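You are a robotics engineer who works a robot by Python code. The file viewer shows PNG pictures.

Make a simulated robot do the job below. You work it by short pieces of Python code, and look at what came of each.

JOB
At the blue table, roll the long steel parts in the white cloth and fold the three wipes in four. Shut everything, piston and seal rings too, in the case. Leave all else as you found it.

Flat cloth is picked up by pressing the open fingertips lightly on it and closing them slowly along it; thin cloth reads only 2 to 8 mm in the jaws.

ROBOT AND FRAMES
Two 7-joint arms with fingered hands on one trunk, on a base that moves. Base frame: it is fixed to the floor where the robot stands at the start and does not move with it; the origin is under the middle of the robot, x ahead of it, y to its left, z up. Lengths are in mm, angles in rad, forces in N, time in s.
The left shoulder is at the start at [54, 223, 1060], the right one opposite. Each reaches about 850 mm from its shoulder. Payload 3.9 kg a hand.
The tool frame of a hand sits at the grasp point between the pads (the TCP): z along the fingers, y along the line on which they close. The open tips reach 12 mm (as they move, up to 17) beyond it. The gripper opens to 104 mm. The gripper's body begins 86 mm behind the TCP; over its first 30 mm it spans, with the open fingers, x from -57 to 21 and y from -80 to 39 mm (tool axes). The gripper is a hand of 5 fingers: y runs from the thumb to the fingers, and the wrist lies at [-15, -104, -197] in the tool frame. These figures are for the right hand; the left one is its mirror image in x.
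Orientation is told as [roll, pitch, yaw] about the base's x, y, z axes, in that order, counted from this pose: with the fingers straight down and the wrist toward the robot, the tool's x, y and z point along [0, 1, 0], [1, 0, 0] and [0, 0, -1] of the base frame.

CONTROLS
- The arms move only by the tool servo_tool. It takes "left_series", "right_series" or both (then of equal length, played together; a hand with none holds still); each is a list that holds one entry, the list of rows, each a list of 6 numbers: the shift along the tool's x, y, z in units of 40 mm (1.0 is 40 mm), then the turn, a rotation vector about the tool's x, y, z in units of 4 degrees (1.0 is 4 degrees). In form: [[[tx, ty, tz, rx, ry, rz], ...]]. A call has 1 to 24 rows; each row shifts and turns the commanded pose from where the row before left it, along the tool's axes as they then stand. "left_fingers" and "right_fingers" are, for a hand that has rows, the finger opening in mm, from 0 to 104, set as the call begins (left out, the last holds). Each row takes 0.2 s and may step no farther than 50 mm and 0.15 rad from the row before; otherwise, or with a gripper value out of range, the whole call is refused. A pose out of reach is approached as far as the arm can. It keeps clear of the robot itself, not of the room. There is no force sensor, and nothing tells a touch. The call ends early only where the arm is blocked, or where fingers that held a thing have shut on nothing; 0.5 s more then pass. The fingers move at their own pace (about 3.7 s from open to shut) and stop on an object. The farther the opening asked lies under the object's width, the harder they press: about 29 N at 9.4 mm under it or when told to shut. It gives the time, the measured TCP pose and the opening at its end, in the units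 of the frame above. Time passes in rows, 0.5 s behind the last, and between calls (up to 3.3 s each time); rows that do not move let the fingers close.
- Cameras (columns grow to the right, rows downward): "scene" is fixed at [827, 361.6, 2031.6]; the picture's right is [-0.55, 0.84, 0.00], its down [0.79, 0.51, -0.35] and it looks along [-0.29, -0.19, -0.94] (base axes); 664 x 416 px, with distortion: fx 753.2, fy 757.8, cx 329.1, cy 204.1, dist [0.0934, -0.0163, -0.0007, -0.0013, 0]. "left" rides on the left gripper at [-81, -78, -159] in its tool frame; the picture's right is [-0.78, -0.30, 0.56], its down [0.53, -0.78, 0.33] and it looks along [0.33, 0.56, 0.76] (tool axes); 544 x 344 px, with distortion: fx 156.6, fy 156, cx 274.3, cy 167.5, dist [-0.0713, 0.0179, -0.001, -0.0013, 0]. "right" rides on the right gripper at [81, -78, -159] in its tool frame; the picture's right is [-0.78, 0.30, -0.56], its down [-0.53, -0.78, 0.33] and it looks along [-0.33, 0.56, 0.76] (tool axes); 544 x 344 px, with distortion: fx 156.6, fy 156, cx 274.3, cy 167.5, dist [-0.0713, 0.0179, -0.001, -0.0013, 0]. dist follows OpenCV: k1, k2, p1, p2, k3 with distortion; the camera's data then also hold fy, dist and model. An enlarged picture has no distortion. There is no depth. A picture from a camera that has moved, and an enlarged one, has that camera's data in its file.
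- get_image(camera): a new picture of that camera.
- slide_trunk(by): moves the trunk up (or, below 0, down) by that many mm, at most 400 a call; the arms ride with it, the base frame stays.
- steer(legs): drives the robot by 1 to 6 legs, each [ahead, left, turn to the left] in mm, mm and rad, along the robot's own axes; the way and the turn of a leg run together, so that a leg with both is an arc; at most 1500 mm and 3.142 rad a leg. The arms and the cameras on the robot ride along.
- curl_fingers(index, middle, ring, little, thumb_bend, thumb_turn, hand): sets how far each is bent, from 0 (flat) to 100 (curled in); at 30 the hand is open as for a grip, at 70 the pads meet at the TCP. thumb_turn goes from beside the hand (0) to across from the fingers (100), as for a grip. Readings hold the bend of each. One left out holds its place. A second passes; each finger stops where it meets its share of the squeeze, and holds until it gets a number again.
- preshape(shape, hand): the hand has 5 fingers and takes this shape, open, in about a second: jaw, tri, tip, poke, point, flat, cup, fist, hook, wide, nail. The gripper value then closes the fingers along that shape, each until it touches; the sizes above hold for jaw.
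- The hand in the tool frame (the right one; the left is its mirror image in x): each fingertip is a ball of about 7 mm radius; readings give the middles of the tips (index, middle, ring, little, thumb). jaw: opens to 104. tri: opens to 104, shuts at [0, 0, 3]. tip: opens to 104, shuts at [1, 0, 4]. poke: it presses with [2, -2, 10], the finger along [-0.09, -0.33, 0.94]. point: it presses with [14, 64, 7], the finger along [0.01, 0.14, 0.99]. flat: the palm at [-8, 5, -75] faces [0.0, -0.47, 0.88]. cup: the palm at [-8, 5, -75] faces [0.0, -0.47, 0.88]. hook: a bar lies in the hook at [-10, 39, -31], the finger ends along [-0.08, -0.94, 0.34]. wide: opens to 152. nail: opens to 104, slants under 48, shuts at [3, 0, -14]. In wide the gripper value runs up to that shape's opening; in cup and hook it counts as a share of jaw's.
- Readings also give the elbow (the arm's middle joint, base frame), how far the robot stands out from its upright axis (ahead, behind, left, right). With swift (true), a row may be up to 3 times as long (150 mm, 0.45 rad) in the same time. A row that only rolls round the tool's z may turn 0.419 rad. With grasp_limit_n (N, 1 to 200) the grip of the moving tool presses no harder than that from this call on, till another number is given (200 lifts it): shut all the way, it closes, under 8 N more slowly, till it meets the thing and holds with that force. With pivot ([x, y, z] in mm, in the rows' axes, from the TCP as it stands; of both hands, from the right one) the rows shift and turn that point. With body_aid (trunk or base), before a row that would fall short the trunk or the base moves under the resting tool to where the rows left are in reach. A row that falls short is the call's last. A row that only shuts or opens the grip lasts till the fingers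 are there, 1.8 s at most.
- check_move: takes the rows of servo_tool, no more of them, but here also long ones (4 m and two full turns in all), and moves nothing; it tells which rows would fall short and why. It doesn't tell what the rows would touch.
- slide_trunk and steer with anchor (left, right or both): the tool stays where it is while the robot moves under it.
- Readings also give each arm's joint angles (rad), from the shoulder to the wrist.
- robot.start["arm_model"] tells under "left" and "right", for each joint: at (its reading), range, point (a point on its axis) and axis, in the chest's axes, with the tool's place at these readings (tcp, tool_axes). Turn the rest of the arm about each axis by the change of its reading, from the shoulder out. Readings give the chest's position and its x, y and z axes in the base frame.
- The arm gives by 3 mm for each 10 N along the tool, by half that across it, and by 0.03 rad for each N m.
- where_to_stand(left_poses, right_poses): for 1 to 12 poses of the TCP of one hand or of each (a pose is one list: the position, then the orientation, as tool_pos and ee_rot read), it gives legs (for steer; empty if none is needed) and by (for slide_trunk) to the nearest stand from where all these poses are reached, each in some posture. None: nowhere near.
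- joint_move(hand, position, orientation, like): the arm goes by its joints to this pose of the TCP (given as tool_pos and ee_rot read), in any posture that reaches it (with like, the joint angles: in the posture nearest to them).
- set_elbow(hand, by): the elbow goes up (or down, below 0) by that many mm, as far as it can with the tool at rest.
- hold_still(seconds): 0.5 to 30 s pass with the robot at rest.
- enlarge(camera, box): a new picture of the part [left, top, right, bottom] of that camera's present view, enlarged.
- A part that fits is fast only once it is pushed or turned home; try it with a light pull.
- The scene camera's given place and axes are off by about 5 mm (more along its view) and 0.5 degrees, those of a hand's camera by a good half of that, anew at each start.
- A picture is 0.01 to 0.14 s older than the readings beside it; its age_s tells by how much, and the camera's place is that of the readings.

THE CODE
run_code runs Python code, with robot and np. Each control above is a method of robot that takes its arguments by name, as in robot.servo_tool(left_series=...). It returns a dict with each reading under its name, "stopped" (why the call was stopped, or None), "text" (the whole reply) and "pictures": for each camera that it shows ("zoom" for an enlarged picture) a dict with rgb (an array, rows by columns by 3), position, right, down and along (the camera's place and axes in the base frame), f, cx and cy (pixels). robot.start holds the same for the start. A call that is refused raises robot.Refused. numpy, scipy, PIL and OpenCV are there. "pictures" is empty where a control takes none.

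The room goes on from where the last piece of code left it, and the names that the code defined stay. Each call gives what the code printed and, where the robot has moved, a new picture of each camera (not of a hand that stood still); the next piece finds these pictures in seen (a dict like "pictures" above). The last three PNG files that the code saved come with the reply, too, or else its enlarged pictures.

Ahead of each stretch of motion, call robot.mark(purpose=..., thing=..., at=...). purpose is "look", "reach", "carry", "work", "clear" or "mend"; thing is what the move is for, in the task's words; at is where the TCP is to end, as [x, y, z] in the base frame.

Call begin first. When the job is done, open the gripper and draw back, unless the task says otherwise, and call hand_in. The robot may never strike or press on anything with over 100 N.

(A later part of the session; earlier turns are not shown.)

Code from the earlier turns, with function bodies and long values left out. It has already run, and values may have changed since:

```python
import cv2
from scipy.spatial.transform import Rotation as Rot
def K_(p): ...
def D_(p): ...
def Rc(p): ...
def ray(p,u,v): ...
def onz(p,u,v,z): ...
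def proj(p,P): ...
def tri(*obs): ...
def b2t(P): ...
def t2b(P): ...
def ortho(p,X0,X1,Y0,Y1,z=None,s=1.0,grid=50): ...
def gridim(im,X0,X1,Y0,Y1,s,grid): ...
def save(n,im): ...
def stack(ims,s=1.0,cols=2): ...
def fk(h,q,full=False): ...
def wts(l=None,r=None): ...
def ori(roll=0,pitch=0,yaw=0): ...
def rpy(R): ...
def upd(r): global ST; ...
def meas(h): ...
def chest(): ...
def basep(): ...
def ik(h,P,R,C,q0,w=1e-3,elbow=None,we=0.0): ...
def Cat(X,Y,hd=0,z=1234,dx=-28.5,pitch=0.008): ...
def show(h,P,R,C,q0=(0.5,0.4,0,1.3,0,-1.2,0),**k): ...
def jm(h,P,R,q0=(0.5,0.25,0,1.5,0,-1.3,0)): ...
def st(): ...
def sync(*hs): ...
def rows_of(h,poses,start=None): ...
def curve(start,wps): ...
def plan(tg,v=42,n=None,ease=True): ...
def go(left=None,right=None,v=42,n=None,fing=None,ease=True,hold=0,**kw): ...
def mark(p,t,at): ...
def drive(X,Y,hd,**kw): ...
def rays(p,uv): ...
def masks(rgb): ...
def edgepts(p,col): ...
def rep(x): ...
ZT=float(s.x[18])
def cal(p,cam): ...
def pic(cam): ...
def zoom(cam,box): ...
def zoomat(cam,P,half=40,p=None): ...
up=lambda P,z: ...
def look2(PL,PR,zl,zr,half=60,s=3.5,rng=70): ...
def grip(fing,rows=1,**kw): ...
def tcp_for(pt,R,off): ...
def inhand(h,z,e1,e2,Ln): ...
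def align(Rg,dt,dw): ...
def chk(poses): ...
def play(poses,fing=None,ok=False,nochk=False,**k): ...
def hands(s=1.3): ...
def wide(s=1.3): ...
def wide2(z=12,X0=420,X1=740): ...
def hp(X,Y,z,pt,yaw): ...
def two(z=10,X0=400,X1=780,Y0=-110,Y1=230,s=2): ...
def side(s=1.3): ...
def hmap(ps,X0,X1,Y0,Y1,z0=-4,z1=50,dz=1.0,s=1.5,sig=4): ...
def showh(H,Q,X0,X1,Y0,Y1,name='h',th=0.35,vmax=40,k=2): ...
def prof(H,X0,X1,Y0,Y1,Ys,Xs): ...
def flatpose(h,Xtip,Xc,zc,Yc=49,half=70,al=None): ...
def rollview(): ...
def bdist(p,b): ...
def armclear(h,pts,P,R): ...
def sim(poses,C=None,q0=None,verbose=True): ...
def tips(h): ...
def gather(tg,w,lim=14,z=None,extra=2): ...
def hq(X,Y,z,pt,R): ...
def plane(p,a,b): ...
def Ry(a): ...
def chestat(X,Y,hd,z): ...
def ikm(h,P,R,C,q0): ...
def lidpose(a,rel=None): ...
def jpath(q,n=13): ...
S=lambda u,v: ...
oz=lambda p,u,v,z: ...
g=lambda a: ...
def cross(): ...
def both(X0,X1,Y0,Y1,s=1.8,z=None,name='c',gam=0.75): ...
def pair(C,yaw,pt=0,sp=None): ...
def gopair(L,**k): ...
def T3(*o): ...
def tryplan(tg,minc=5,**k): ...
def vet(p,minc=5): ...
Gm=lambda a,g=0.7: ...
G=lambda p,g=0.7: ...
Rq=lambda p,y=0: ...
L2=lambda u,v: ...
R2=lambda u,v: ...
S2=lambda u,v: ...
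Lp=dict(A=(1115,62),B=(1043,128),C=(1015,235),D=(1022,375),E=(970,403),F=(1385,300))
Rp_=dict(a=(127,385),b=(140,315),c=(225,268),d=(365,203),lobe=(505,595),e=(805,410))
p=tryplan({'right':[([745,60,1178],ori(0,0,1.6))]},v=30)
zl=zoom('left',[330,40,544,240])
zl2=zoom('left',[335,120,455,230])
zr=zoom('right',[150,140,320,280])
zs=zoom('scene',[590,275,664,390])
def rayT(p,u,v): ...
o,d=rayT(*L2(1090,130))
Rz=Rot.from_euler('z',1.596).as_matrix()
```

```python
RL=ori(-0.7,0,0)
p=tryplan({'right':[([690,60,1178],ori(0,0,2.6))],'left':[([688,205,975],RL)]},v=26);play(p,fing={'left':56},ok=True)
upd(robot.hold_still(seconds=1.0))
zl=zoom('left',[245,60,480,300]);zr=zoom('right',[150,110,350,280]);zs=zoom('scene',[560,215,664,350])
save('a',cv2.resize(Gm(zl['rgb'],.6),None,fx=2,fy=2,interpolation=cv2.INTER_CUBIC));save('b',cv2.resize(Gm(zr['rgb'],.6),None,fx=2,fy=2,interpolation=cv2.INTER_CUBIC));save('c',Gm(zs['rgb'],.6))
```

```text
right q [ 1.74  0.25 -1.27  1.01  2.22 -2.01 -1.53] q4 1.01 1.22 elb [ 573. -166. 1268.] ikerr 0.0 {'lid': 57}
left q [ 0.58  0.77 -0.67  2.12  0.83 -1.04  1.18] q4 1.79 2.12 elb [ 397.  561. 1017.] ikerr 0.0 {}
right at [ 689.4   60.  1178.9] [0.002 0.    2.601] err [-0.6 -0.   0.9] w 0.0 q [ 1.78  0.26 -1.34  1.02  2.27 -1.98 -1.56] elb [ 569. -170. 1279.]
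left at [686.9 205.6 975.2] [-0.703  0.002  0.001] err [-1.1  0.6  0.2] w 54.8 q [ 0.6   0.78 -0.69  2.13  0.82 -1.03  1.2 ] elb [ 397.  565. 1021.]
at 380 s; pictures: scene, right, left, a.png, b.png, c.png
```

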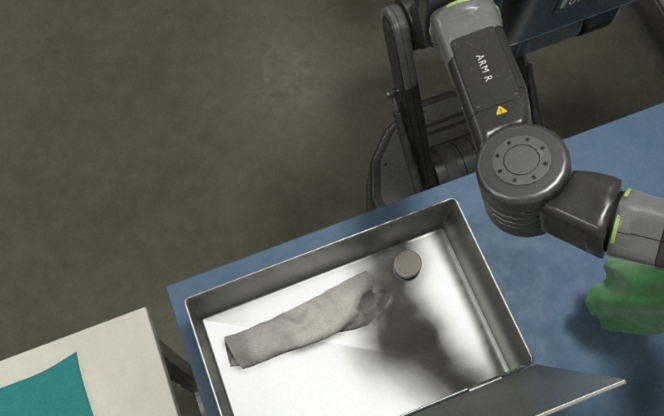

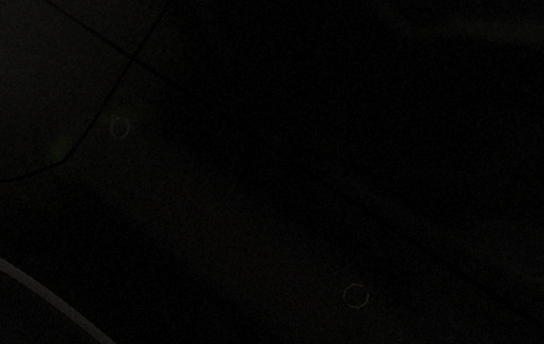

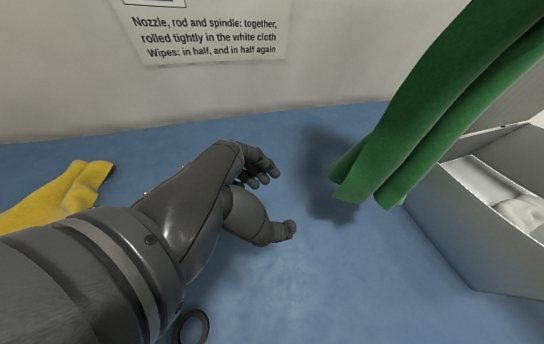

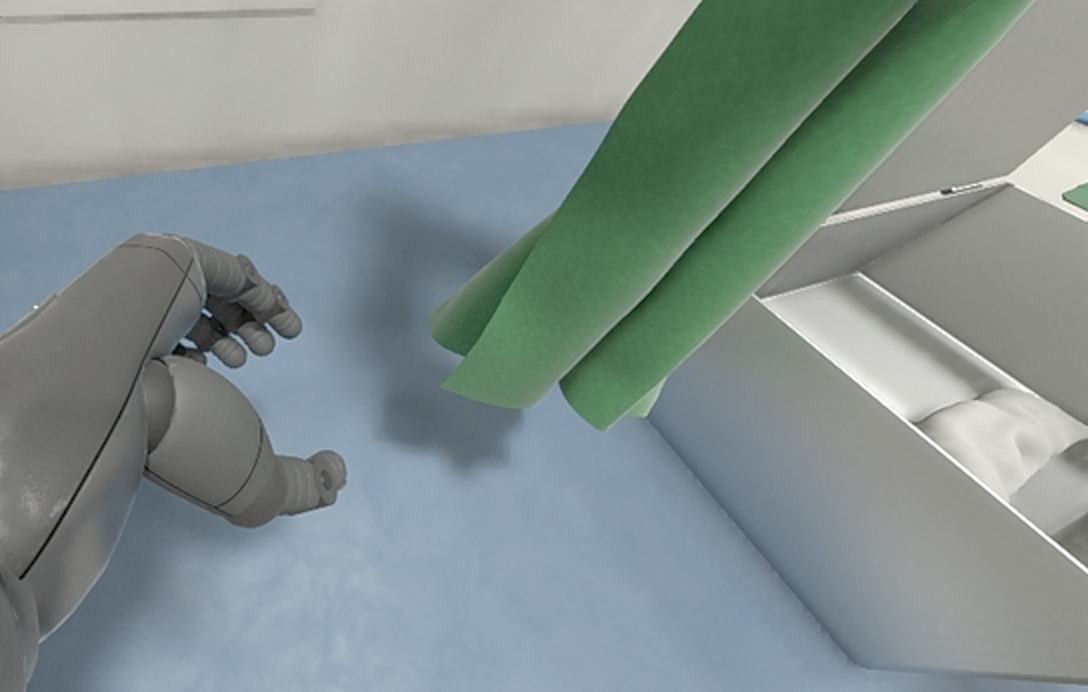

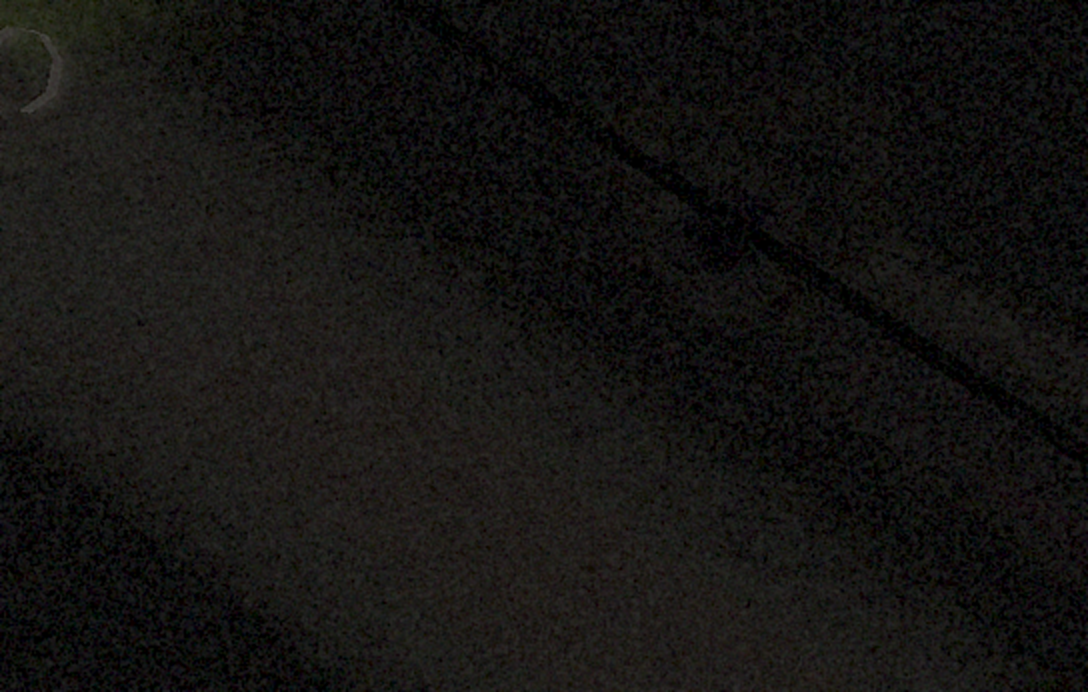

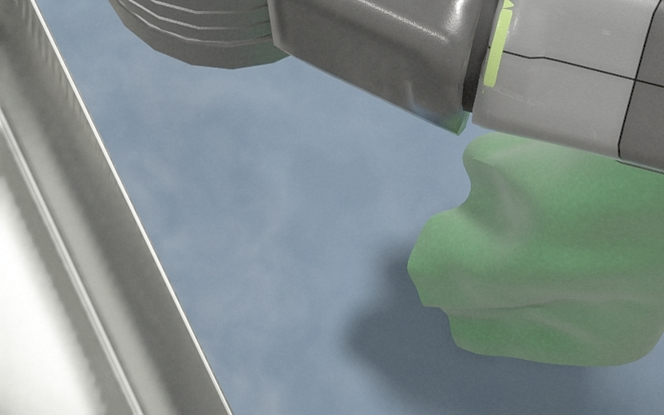

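```python
Rz=Rot.from_euler('z',1.001).as_matrix()
cr=lambda P:np.array([689.4,60,1178.9])+Rz@(np.array(P)-[744.6,60.3,1178.6])
def tri2(r1,r2):
    A=np.zeros((3,3));b=np.zeros(3)
    for o,d in (r1,r2): M=np.eye(3)-np.outer(d,d);A+=M;b+=M@o
    X=np.linalg.solve(A,b);return X.round(1),[round(float(np.linalg.norm(np.cross(X-o,d))),1) for o,d in (r1,r2)]
def old(u,v):
    o,d=rayT(*L2(u,v));return cr(o),Rz@d
print('corner',tri2(old(1090,130),rayT(zl,441/2,386/2)))
print('fold',tri2(old(1200,192),rayT(zl,530/2,407/2)))
Pt=np.array([686,108,950.])
for P in ([685,121,932],Pt):print(proj(zl,t2b(P))[0]*2)
```

```text
corner (array([681.7, 119.2, 936.8]), [3.0, 3.0])
fold (array([655.5,  82.2, 948.8]), [0.5, 0.5])
[428.096 388.708]
[459.28  366.816]
at 380 s; pictures: none, as the robot has not moved
```

```python
RL=ori(-0.7,0,-0.4);Pt=np.array([673,100,954.])
p=tryplan({'left':[(Pt+[22,55,25],RL),(Pt,RL)]},v=24);play(p,ok=True)
zl=zoom('left',[235,110,395,280]);save('a',cv2.resize(Gm(zl['rgb'],.6),None,fx=2,fy=2,interpolation=cv2.INTER_CUBIC))
```

```text
left q [ 0.74  0.54 -0.86  1.89  1.06 -1.    0.79] q4 1.86 2.09 elb [ 453.  497. 1006.] ikerr 0.0 {}
left at [672.1 100.5 954.3] [-0.7    0.    -0.395] err [-0.9  0.5  0.3] w 54.8 q [ 0.74  0.55 -0.87  1.9   1.05 -1.    0.81] elb [ 453.  499. 1008.]
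at 383 s; pictures: scene, left, a.png
```

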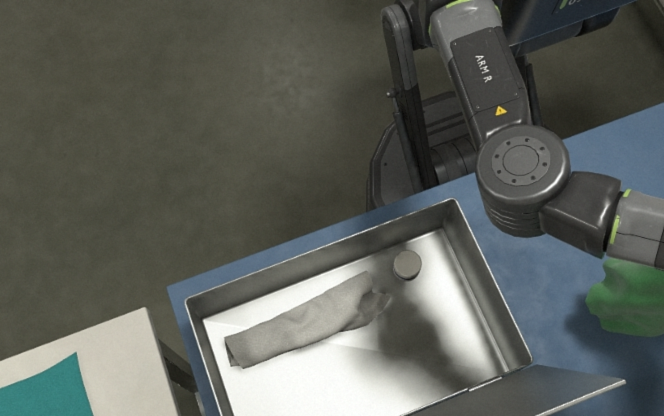

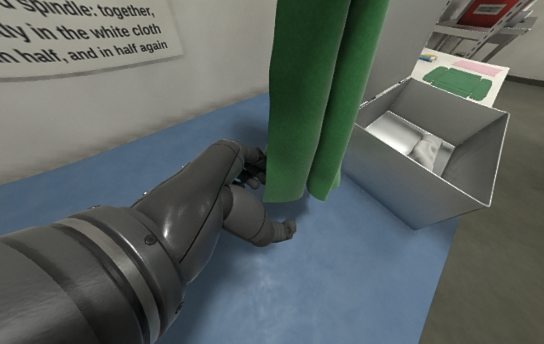

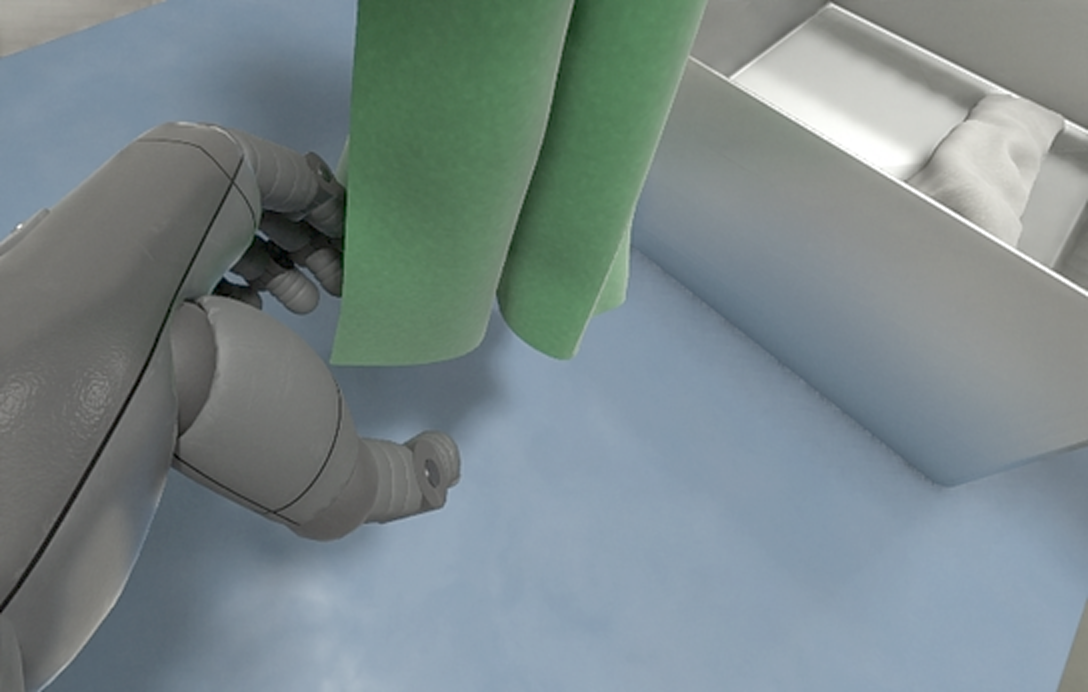

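```python
X,e=tri2(old(1090,130),rayT(zl,331/2,363/2));print('corner',X,e)
X2,e=tri2(old(1200,192),rayT(zl,478/2,345/2));print('fold',X2,e)
P,R=meas('left');print('in tool',(R.T@(X-P)).round(1),(R.T@(X2-P)).round(1))
o,d=rayT(zl,331/2,363/2);v=np.array([681.7,119.2,936.8])-o;print(np.linalg.norm(np.cross(v,d)).round(1),(o+d*(v@d)).round(1))
print(proj(zl,t2b(P))[0]*2)
```

```text
corner [682.9 117.5 935.3] [4.1, 4.1]
fold [653.2  80.1 951.6] [2.8, 2.8]
in tool [27.5  3.4  1.7] [-18.2  -9.6  18.9]
5.4 [682.3 114.1 938.4]
[386.17  340.579]
at 383 s; pictures: none, as the robot has not moved
```

```python
Pt=np.array([674,101,962.])
play({'left':[(Pt-[0,0,4],RL),(Pt,RL)]},ok=True)
grip({'left':0},grasp_limit_n=14,ok=True)
print(tips('left'))
zl=zoom('left',[235,110,395,280]);save('a',cv2.resize(Gm(zl['rgb'],.6),None,fx=2,fy=2,interpolation=cv2.INTER_CUBIC))
```

```text
left at [672.9 101.5 962.5] [-0.702  0.    -0.395] err [-1.1  0.5  0.5] w 54.8 q [ 0.75  0.55 -0.86  1.91  1.06 -1.02  0.82] elb [ 455.  501. 1011.]
left at [672.8 101.7 962. ] [-0.702  0.    -0.395] err [-1.2  0.7  0. ] w 0.0 q [ 0.75  0.55 -0.86  1.91  1.06 -1.02  0.82] elb [ 455.  501. 1011.]
[[672.4  95.1 962. ]
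 [675.2 106.8 951.6]
 [679.8 120.9 944.1]
 [688.8 138.8 943.2]
 [662.  104.6 958.2]]
at 387 s; pictures: scene, left, a.png
```

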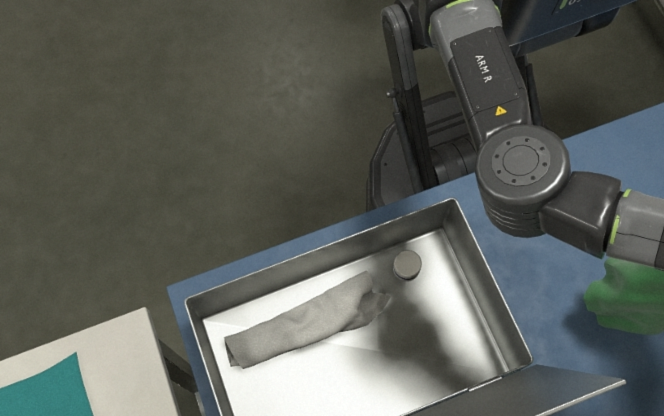

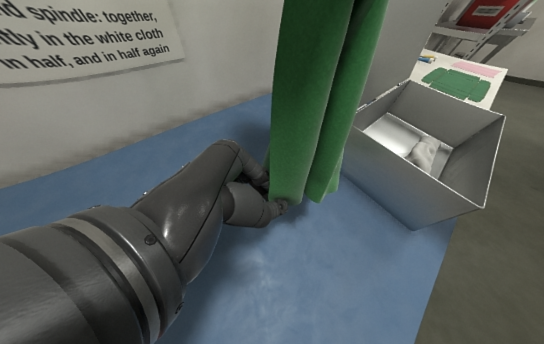

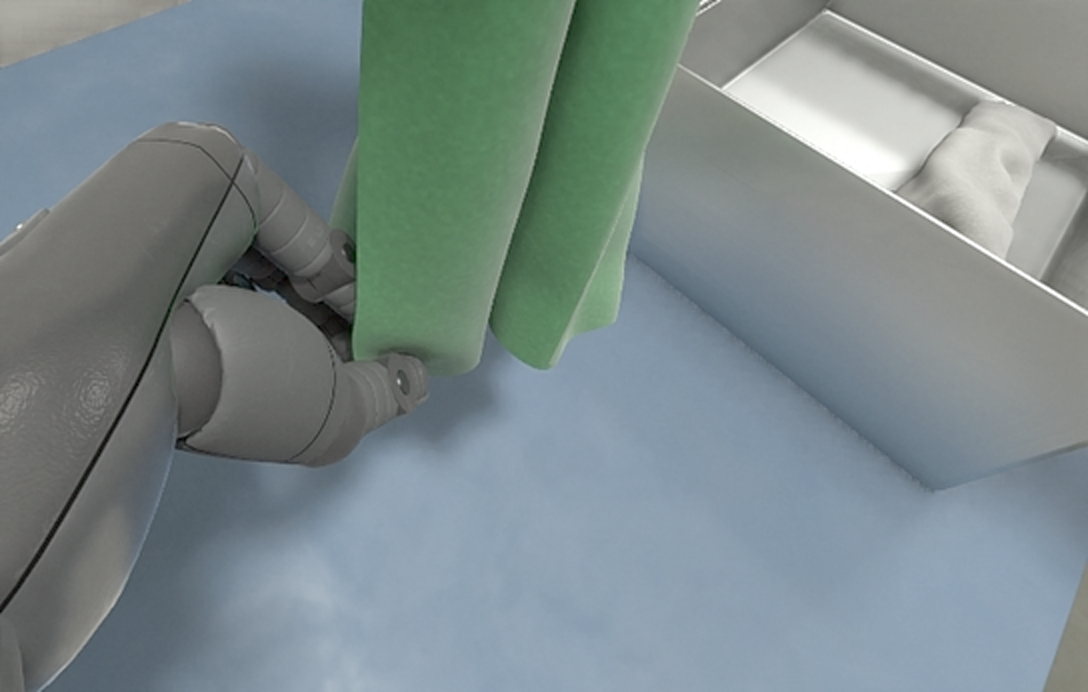

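```python
PR0=np.array([690,60,1178.]);L=[];Rr=[]
for t in (0.25,0.5,0.75,1.0):
    ph=np.radians(11+79*t);pr=PR0+np.array([-8,-8,-83])*t**1.5
    pl=pr+217*np.array([0,np.sin(ph),-np.cos(ph)])+[-16*(1-t),0,0]
    L.append((pl,ori(-0.7+1.0*t,0.15*t,-0.4+0.35*t)));Rr.append((pr,ori(0,0,2.6-0.75*min(1,t*1.5))))
p=tryplan({'left':L,'right':Rr},v=30);play(p,ok=True)
upd(robot.hold_still(seconds=0.6))
z=zoom('scene',[520,150,664,416]);save('a',Gm(z['rgb']))
save('b',stack([Gm(zoom('left',[245,0,544,344])['rgb'],.6),Gm(zoom('right',[60,0,380,300])['rgb'],.6)],1.4,2))
```

```text
left q [ 1.47  0.57 -1.14  1.98  1.02 -2.01  0.98] q4 1.93 2.09 elb [ 538.  503. 1190.] ikerr 0.0 {}
right q [ 1.65  0.6  -1.42  1.54  2.12 -1.35 -0.91] q4 1.05 1.54 elb [ 536. -274. 1235.] ikerr 0.0 {'lid': 49}
left at [ 681.   268.5 1095.9] [ 0.304  0.15  -0.046] err [-1.  -0.5  0.9] w 0.0 q [ 1.55  0.59 -1.23  1.99  1.08 -1.96  1.03] elb [ 536.  508. 1210.]
right at [ 681.2   52.2 1095.8] [ 0.002 -0.003  1.849] err [-0.8  0.2  0.8] w 0.0 q [ 1.65  0.6  -1.4   1.54  2.12 -1.36 -0.9 ] elb [ 534. -274. 1233.]
at 391 s; pictures: scene, right, left, a.png, b.png
```

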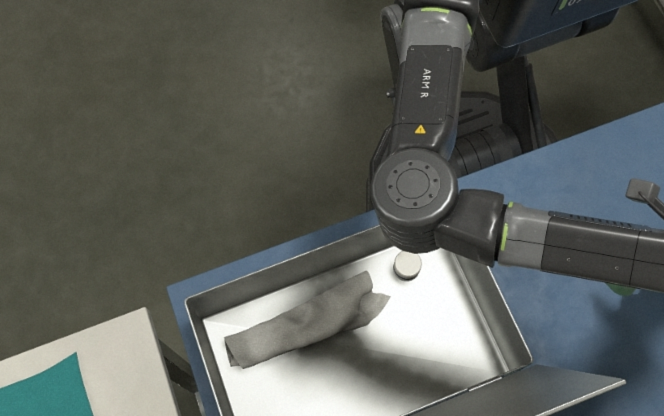

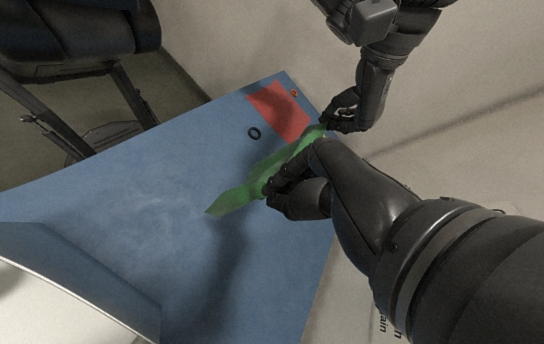

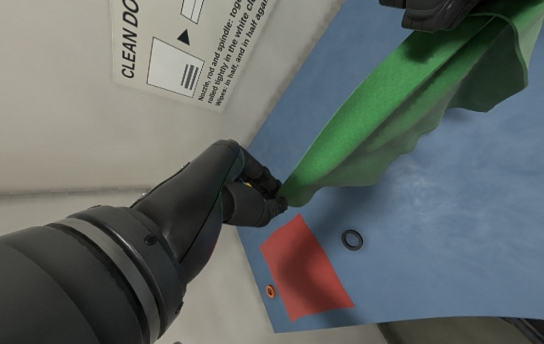

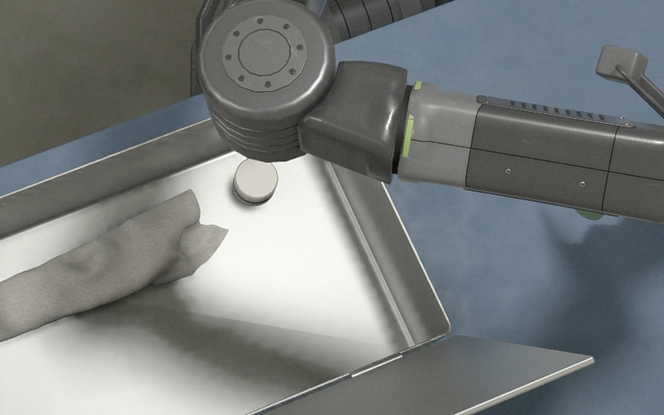

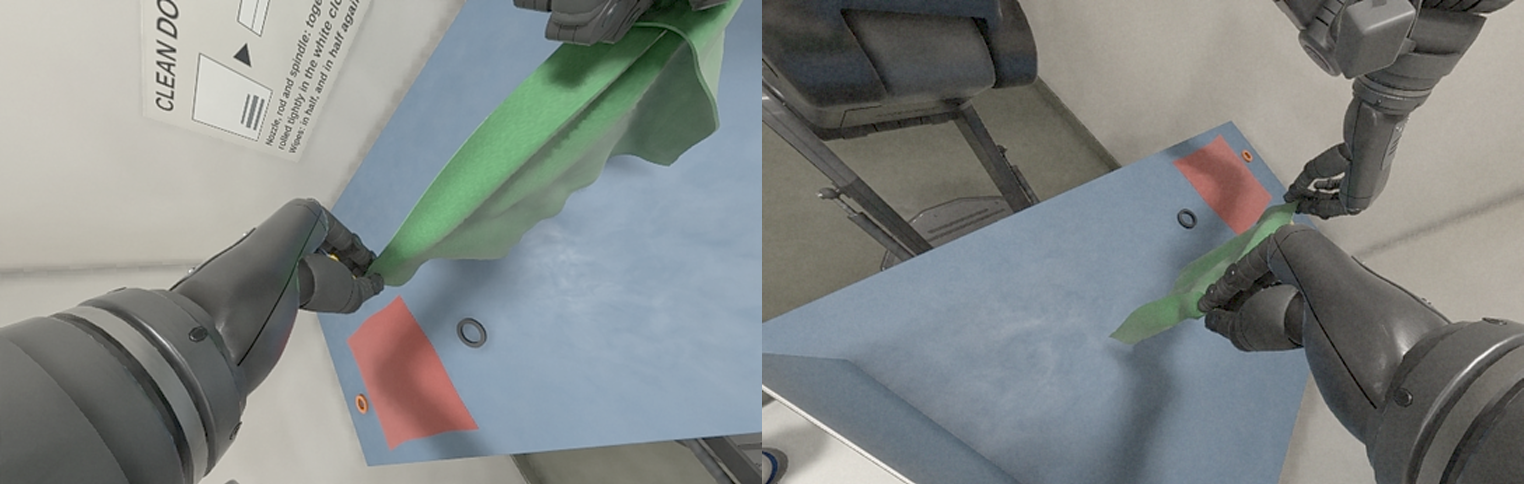

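```python
zl=zoom('left',[265,0,544,220]);zr=zoom('right',[195,110,345,235])
save('a',cv2.resize(Gm(zl['rgb'],.6),None,fx=2.2,fy=2.2,interpolation=cv2.INTER_CUBIC));save('b',cv2.resize(Gm(zr['rgb'],.6),None,fx=2.2,fy=2.2,interpolation=cv2.INTER_CUBIC))
print(tips('left'),tips('right'))
```

```text
[[ 684.3  263.9 1090.2]
 [ 682.9  280.4 1095.8]
 [ 682.5  294.7 1103.7]
 [ 686.9  305.9 1119.7]
 [ 672.3  270.9 1094.4]] [[ 672.    53.8 1090.7]
 [ 690.8   60.9 1090.9]
 [ 706.7   60.3 1095.1]
 [ 722.4   66.2 1107.9]
 [ 683.8   48.6 1092.6]]
at 395 s; pictures: a.png, b.png
```

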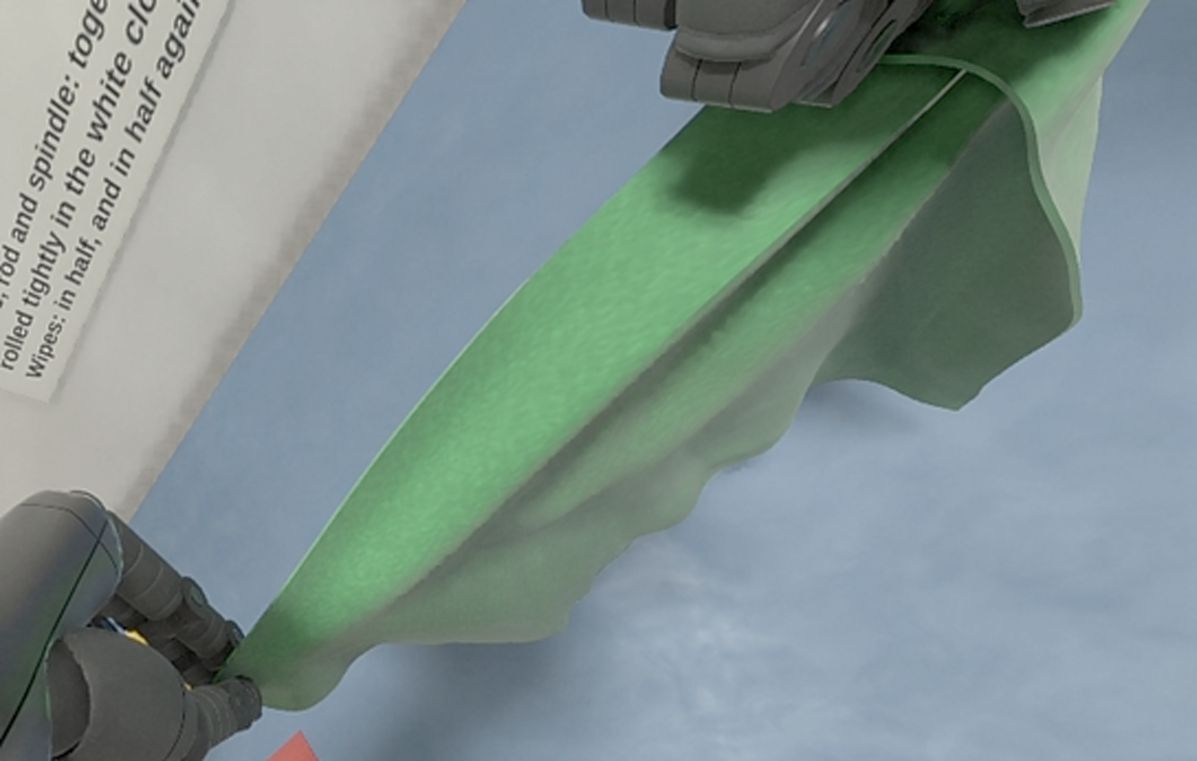

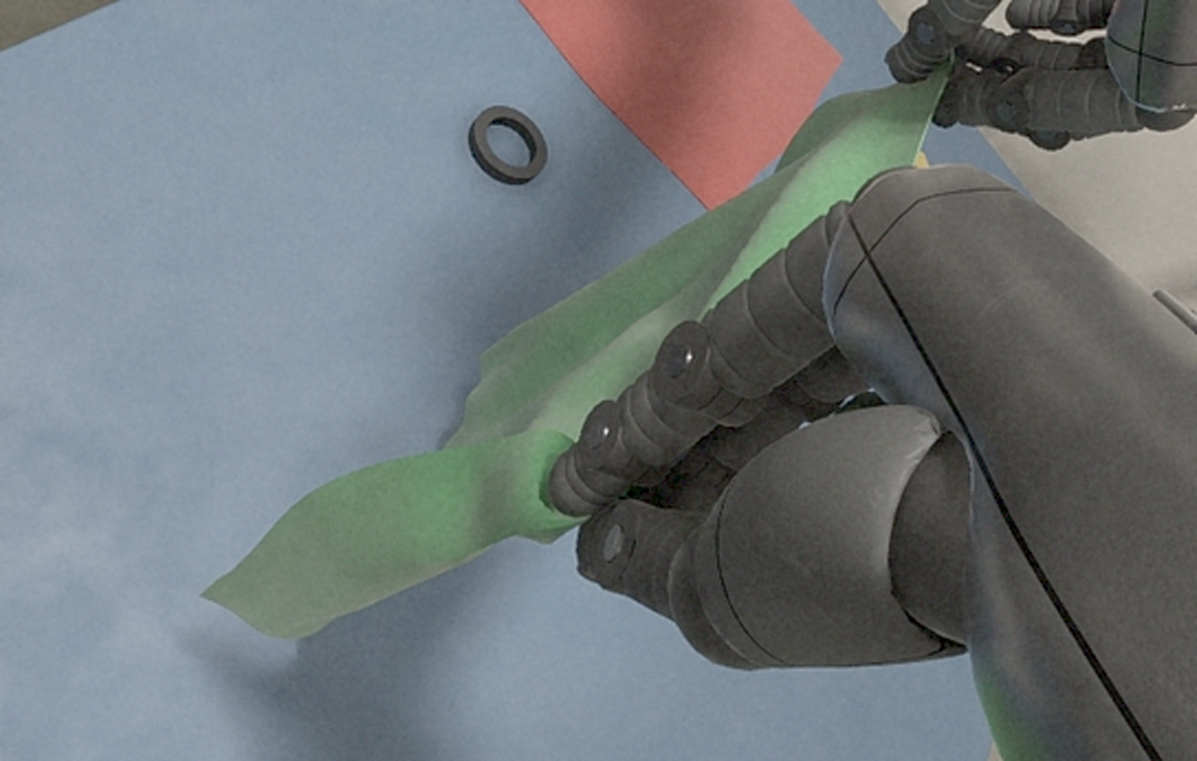

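```python
RLh=ori(0.3,0,-0.05);RRh=ori(0,0,1.85)
def ZP(X,z,pl,pr=None,yl=272,yr=52): return hq(X,yl,z,pl,RLh),hq(X,yr,z,pl if pr is None else pr,RRh)
W=[ZP(676,1068,.12,0),ZP(700,1035,.05,-.08),ZP(760,990,-.08,-.2),ZP(825,940,-.2,-.35)]
p=tryplan({'left':[w[0] for w in W],'right':[w[1] for w in W]},v=26);play(p,ok=True)
zl,zr=both(620,900,-40,340,s=1.75,z=ZT+2)
save('b',stack([Gm(zoom('left',[245,0,544,344])['rgb'],.6),Gm(zoom('right',[60,0,380,300])['rgb'],.6)],1.4,2))
```

```text
left q [ 1.28  0.55 -1.48  1.67  0.42 -1.39  1.09] q4 1.67 2.07 elb [ 530.  495. 1128.] ikerr 0.0 {}
right q [ 1.41  0.44 -1.48  1.15  1.85 -1.04 -1.38] q4 1.15 1.6 elb [ 556. -226. 1159.] ikerr 0.0 {'lid': -8}
Traceback (most recent call last):
  File "code185", line 4, in <module>
    p=tryplan({'left':[w[0] for w in W],'right':[w[1] for w in W]},v=26);play(p,ok=True)
  File "code156", line 3, in tryplan
    return vet(p,minc)
  File "code156", line 12, in vet
    if min(worst.values())<minc: raise RuntimeError('tight')
                                 ^^^^^^^^^^^^^^^^^^^^^^^^^^^
RuntimeError: tight
at 395 s; pictures: none, as the robot has not moved
```

```python
W=[ZP(676,1068,.12,0,298,78),ZP(700,1035,.05,-.08,303,83),ZP(760,990,-.08,-.2,303,83),ZP(822,940,-.2,-.35,303,83)]
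p=tryplan({'left':[w[0] for w in W],'right':[w[1] for w in W]},v=26);play(p,ok=True)
zl,zr=both(620,900,-10,370,s=1.75,z=ZT+2)
save('b',stack([Gm(zoom('left',[245,0,544,344])['rgb'],.6),Gm(zoom('right',[60,0,380,300])['rgb'],.6)],1.4,2))
```

```text
left q [ 1.26  0.64 -1.45  1.71  0.41 -1.35  1.06] q4 1.71 2.09 elb [ 515.  518. 1126.] ikerr 0.0 {}
right q [ 1.42  0.38 -1.5   1.14  1.83 -1.01 -1.33] q4 1.14 1.57 elb [ 563. -208. 1160.] ikerr 0.0 {'lid': 9}
left at [820.4 302.2 941.2] [ 0.314 -0.199 -0.053] err [-1.6 -0.8  1.2] w 0.0 q [ 1.33  0.64 -1.54  1.72  0.44 -1.35  1.11] elb [ 519.  520. 1143.]
right at [820.7  84.3 941.2] [-0.335  0.087  1.835] err [-1.3  1.3  1.2] w 0.0 q [ 1.41  0.39 -1.49  1.15  1.83 -1.01 -1.32] elb [ 561. -208. 1161.]
at 398 s; pictures: scene, right, left, c.png, b.png
```

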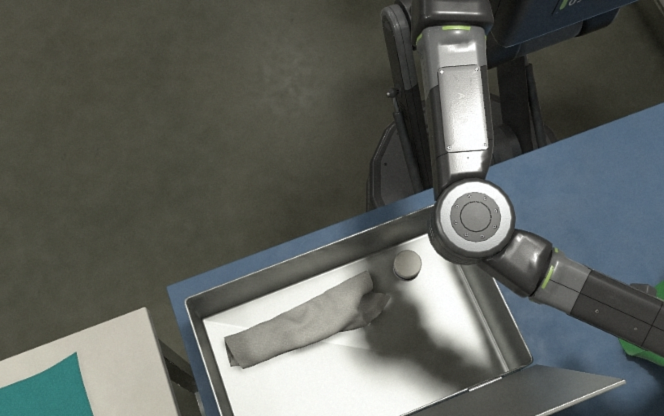

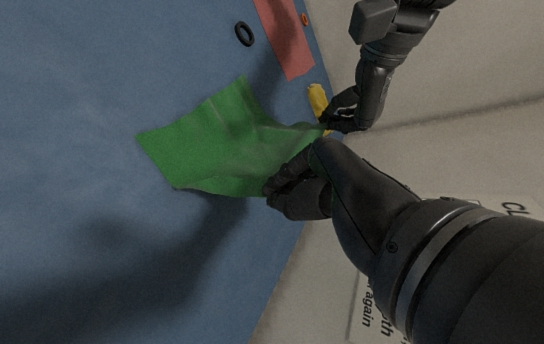

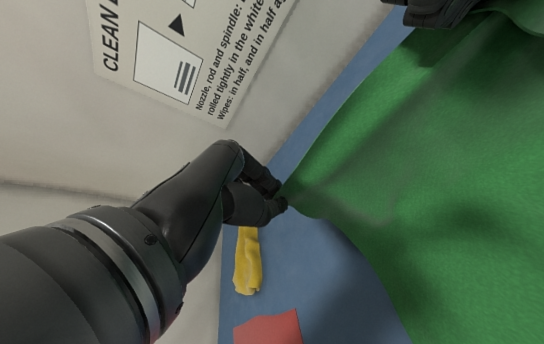

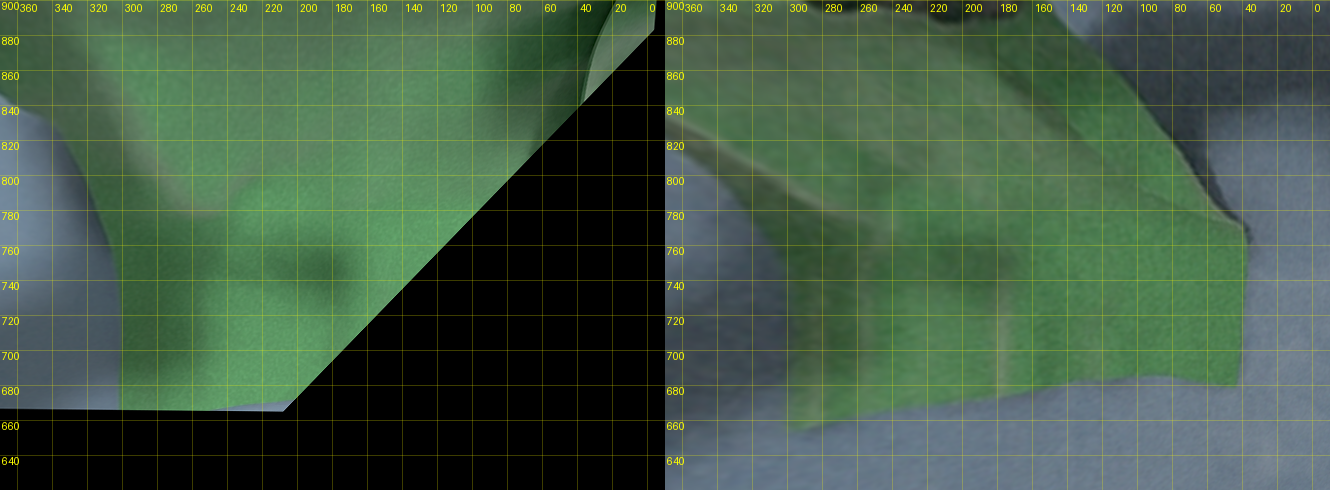

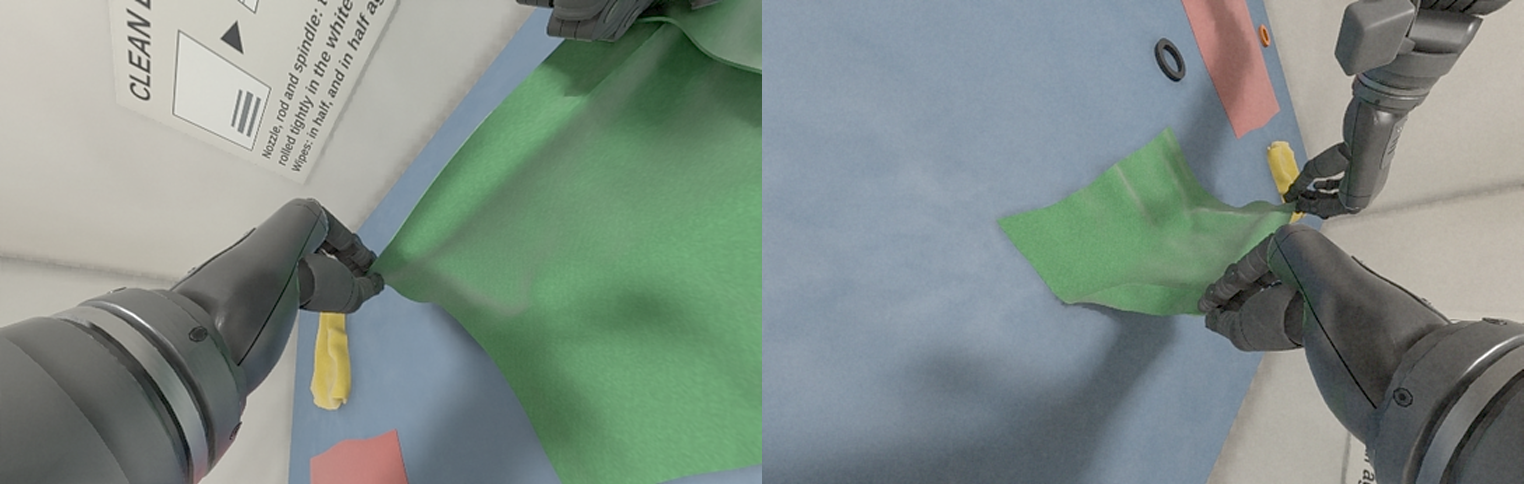

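```python
RL2=ori(0.25,0,0.05)
WL=[hq(812,298,915,-.25,RLh),hq(775,294,900,-.33,RLh),hq(725,291,872,-.42,RL2),hq(690,289,842,-.48,RL2)]
WR=[hq(826,78,915,-.35,RRh),hq(795,73,900,-.35,RRh),hq(752,70,874,-.35,RRh),hq(718,68,846,-.35,RRh)]
p=tryplan({'left':WL,'right':WR},v=20,minc=-3);play(p,ok=True)
zl,zr=both(620,900,-10,370,s=1.75,z=ZT+2)
save('b',stack([Gm(zoom('left',[245,0,544,344])['rgb'],.6),Gm(zoom('right',[100,40,380,300])['rgb'],.6)],1.4,2))
z=zoom('scene',[560,230,664,380]);save('a',Gm(z['rgb']))
```

```text
left q [ 0.96  0.7  -1.73  2.04 -0.26 -1.6   1.65] q4 1.72 2.04 elb [ 465.  536. 1056.] ikerr 0.0 {}
right q [ 1.26  0.59 -1.63  1.58  1.58 -0.76 -1.08] q4 1.1 1.58 elb [ 525. -270. 1121.] ikerr 0.0 {'lid': 7}
left at [689.5 288.  843.4] [ 0.222 -0.48   0.057] err [-0.5 -1.   1.4] w 0.0 q [ 0.96  0.7  -1.74  2.04 -0.26 -1.61  1.64] elb [ 465.  536. 1056.]
right at [716.6  69.9 847.3] [-0.337  0.086  1.835] err [-1.4  1.9  1.3] w 0.0 q [ 1.28  0.59 -1.65  1.58  1.6  -0.74 -1.08] elb [ 524. -270. 1126.]
at 400 s; pictures: scene, right, left, c.png, b.png, a.png
```

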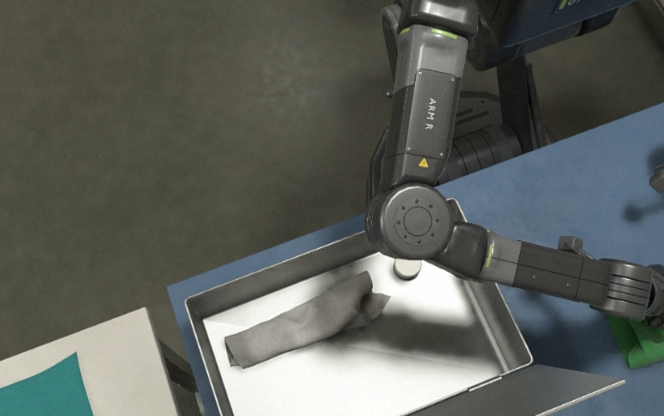

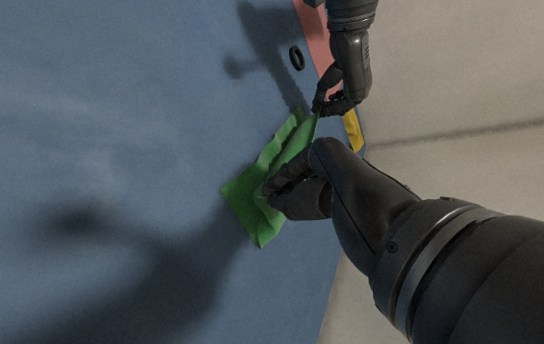

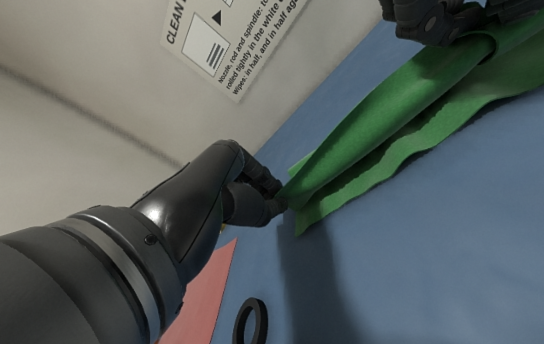

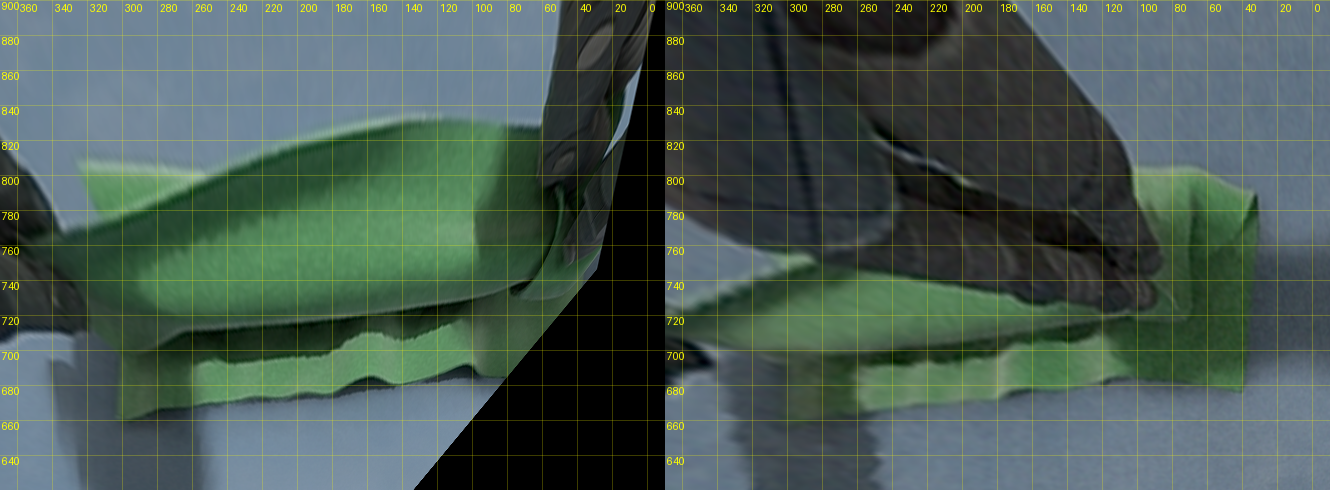

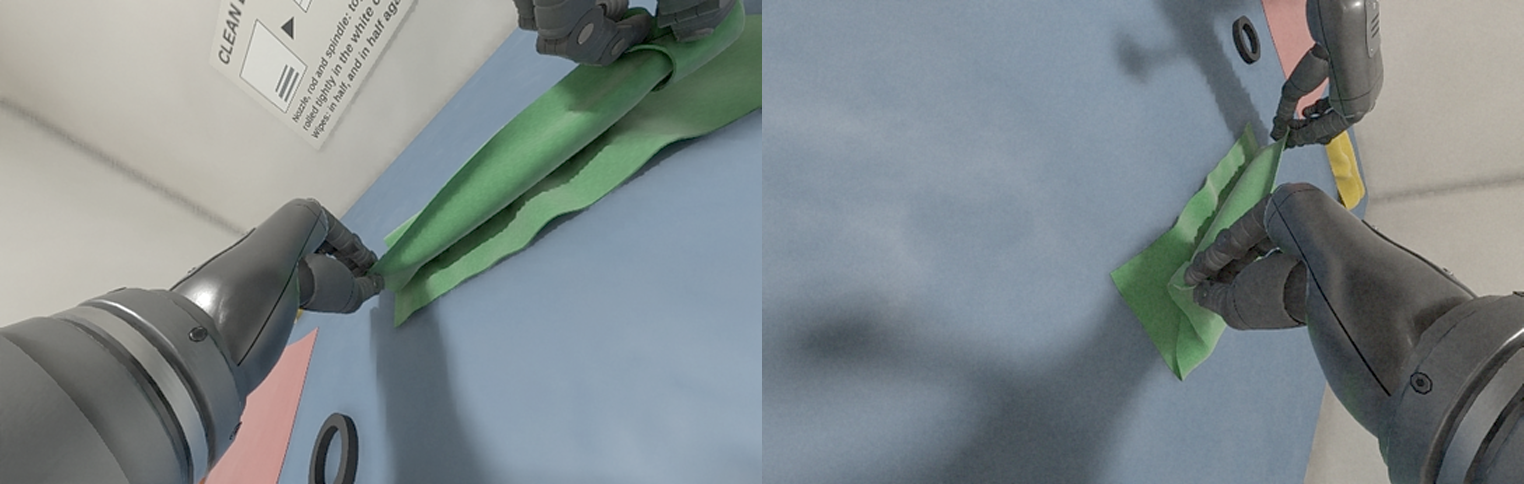

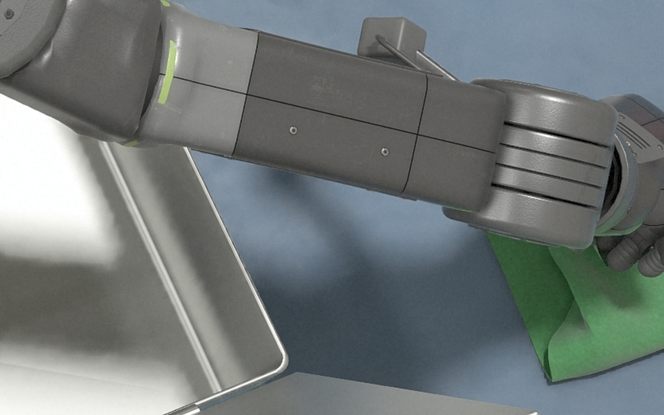

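```python
WL=[hq(735,293,880,-.4,RL2),hq(800,298,918,-.25,RLh),hq(862,300,885,-.15,RLh),hq(908,298,832,-.1,RLh)]
WR=[hq(757,72,882,-.35,RRh),hq(818,80,920,-.35,RRh),hq(875,82,885,-.5,RRh),hq(920,80,834,-.62,RRh)]
p=tryplan({'left':WL,'right':WR},v=28,minc=0);play(p,ok=True)
zl,zr=both(630,980,-10,370,s=1.75,z=ZT+2)
save('b',stack([Gm(zoom('left',[245,0,544,344])['rgb'],.6),Gm(zoom('right',[60,0,380,300])['rgb'],.6)],1.4,2))
```

```text
left q [ 1.22  0.34 -1.56  1.01  0.52 -0.96  0.93] q4 1.01 2.03 elb [ 548.  430. 1101.] ikerr 0.0 {}
right q [ 1.23  0.07 -1.38  0.45  1.88 -0.81 -1.98] q4 0.45 1.54 elb [ 563. -108. 1101.] ikerr 0.0 {'lid': 9}
left at [907.  297.6 833.4] [ 0.309 -0.098 -0.051] err [-1.  -0.4  1.4] w 0.0 q [ 1.22  0.34 -1.55  1.03  0.51 -0.99  0.93] elb [ 547.  434. 1101.]
right at [919.8  81.  834.7] [-0.6    0.157  1.802] err [-0.2  1.   0.7] w 0.0 q [ 1.22  0.09 -1.37  0.49  1.85 -0.8  -1.96] elb [ 562. -113. 1101.]
at 403 s; pictures: scene, right, left, c.png, b.png
```

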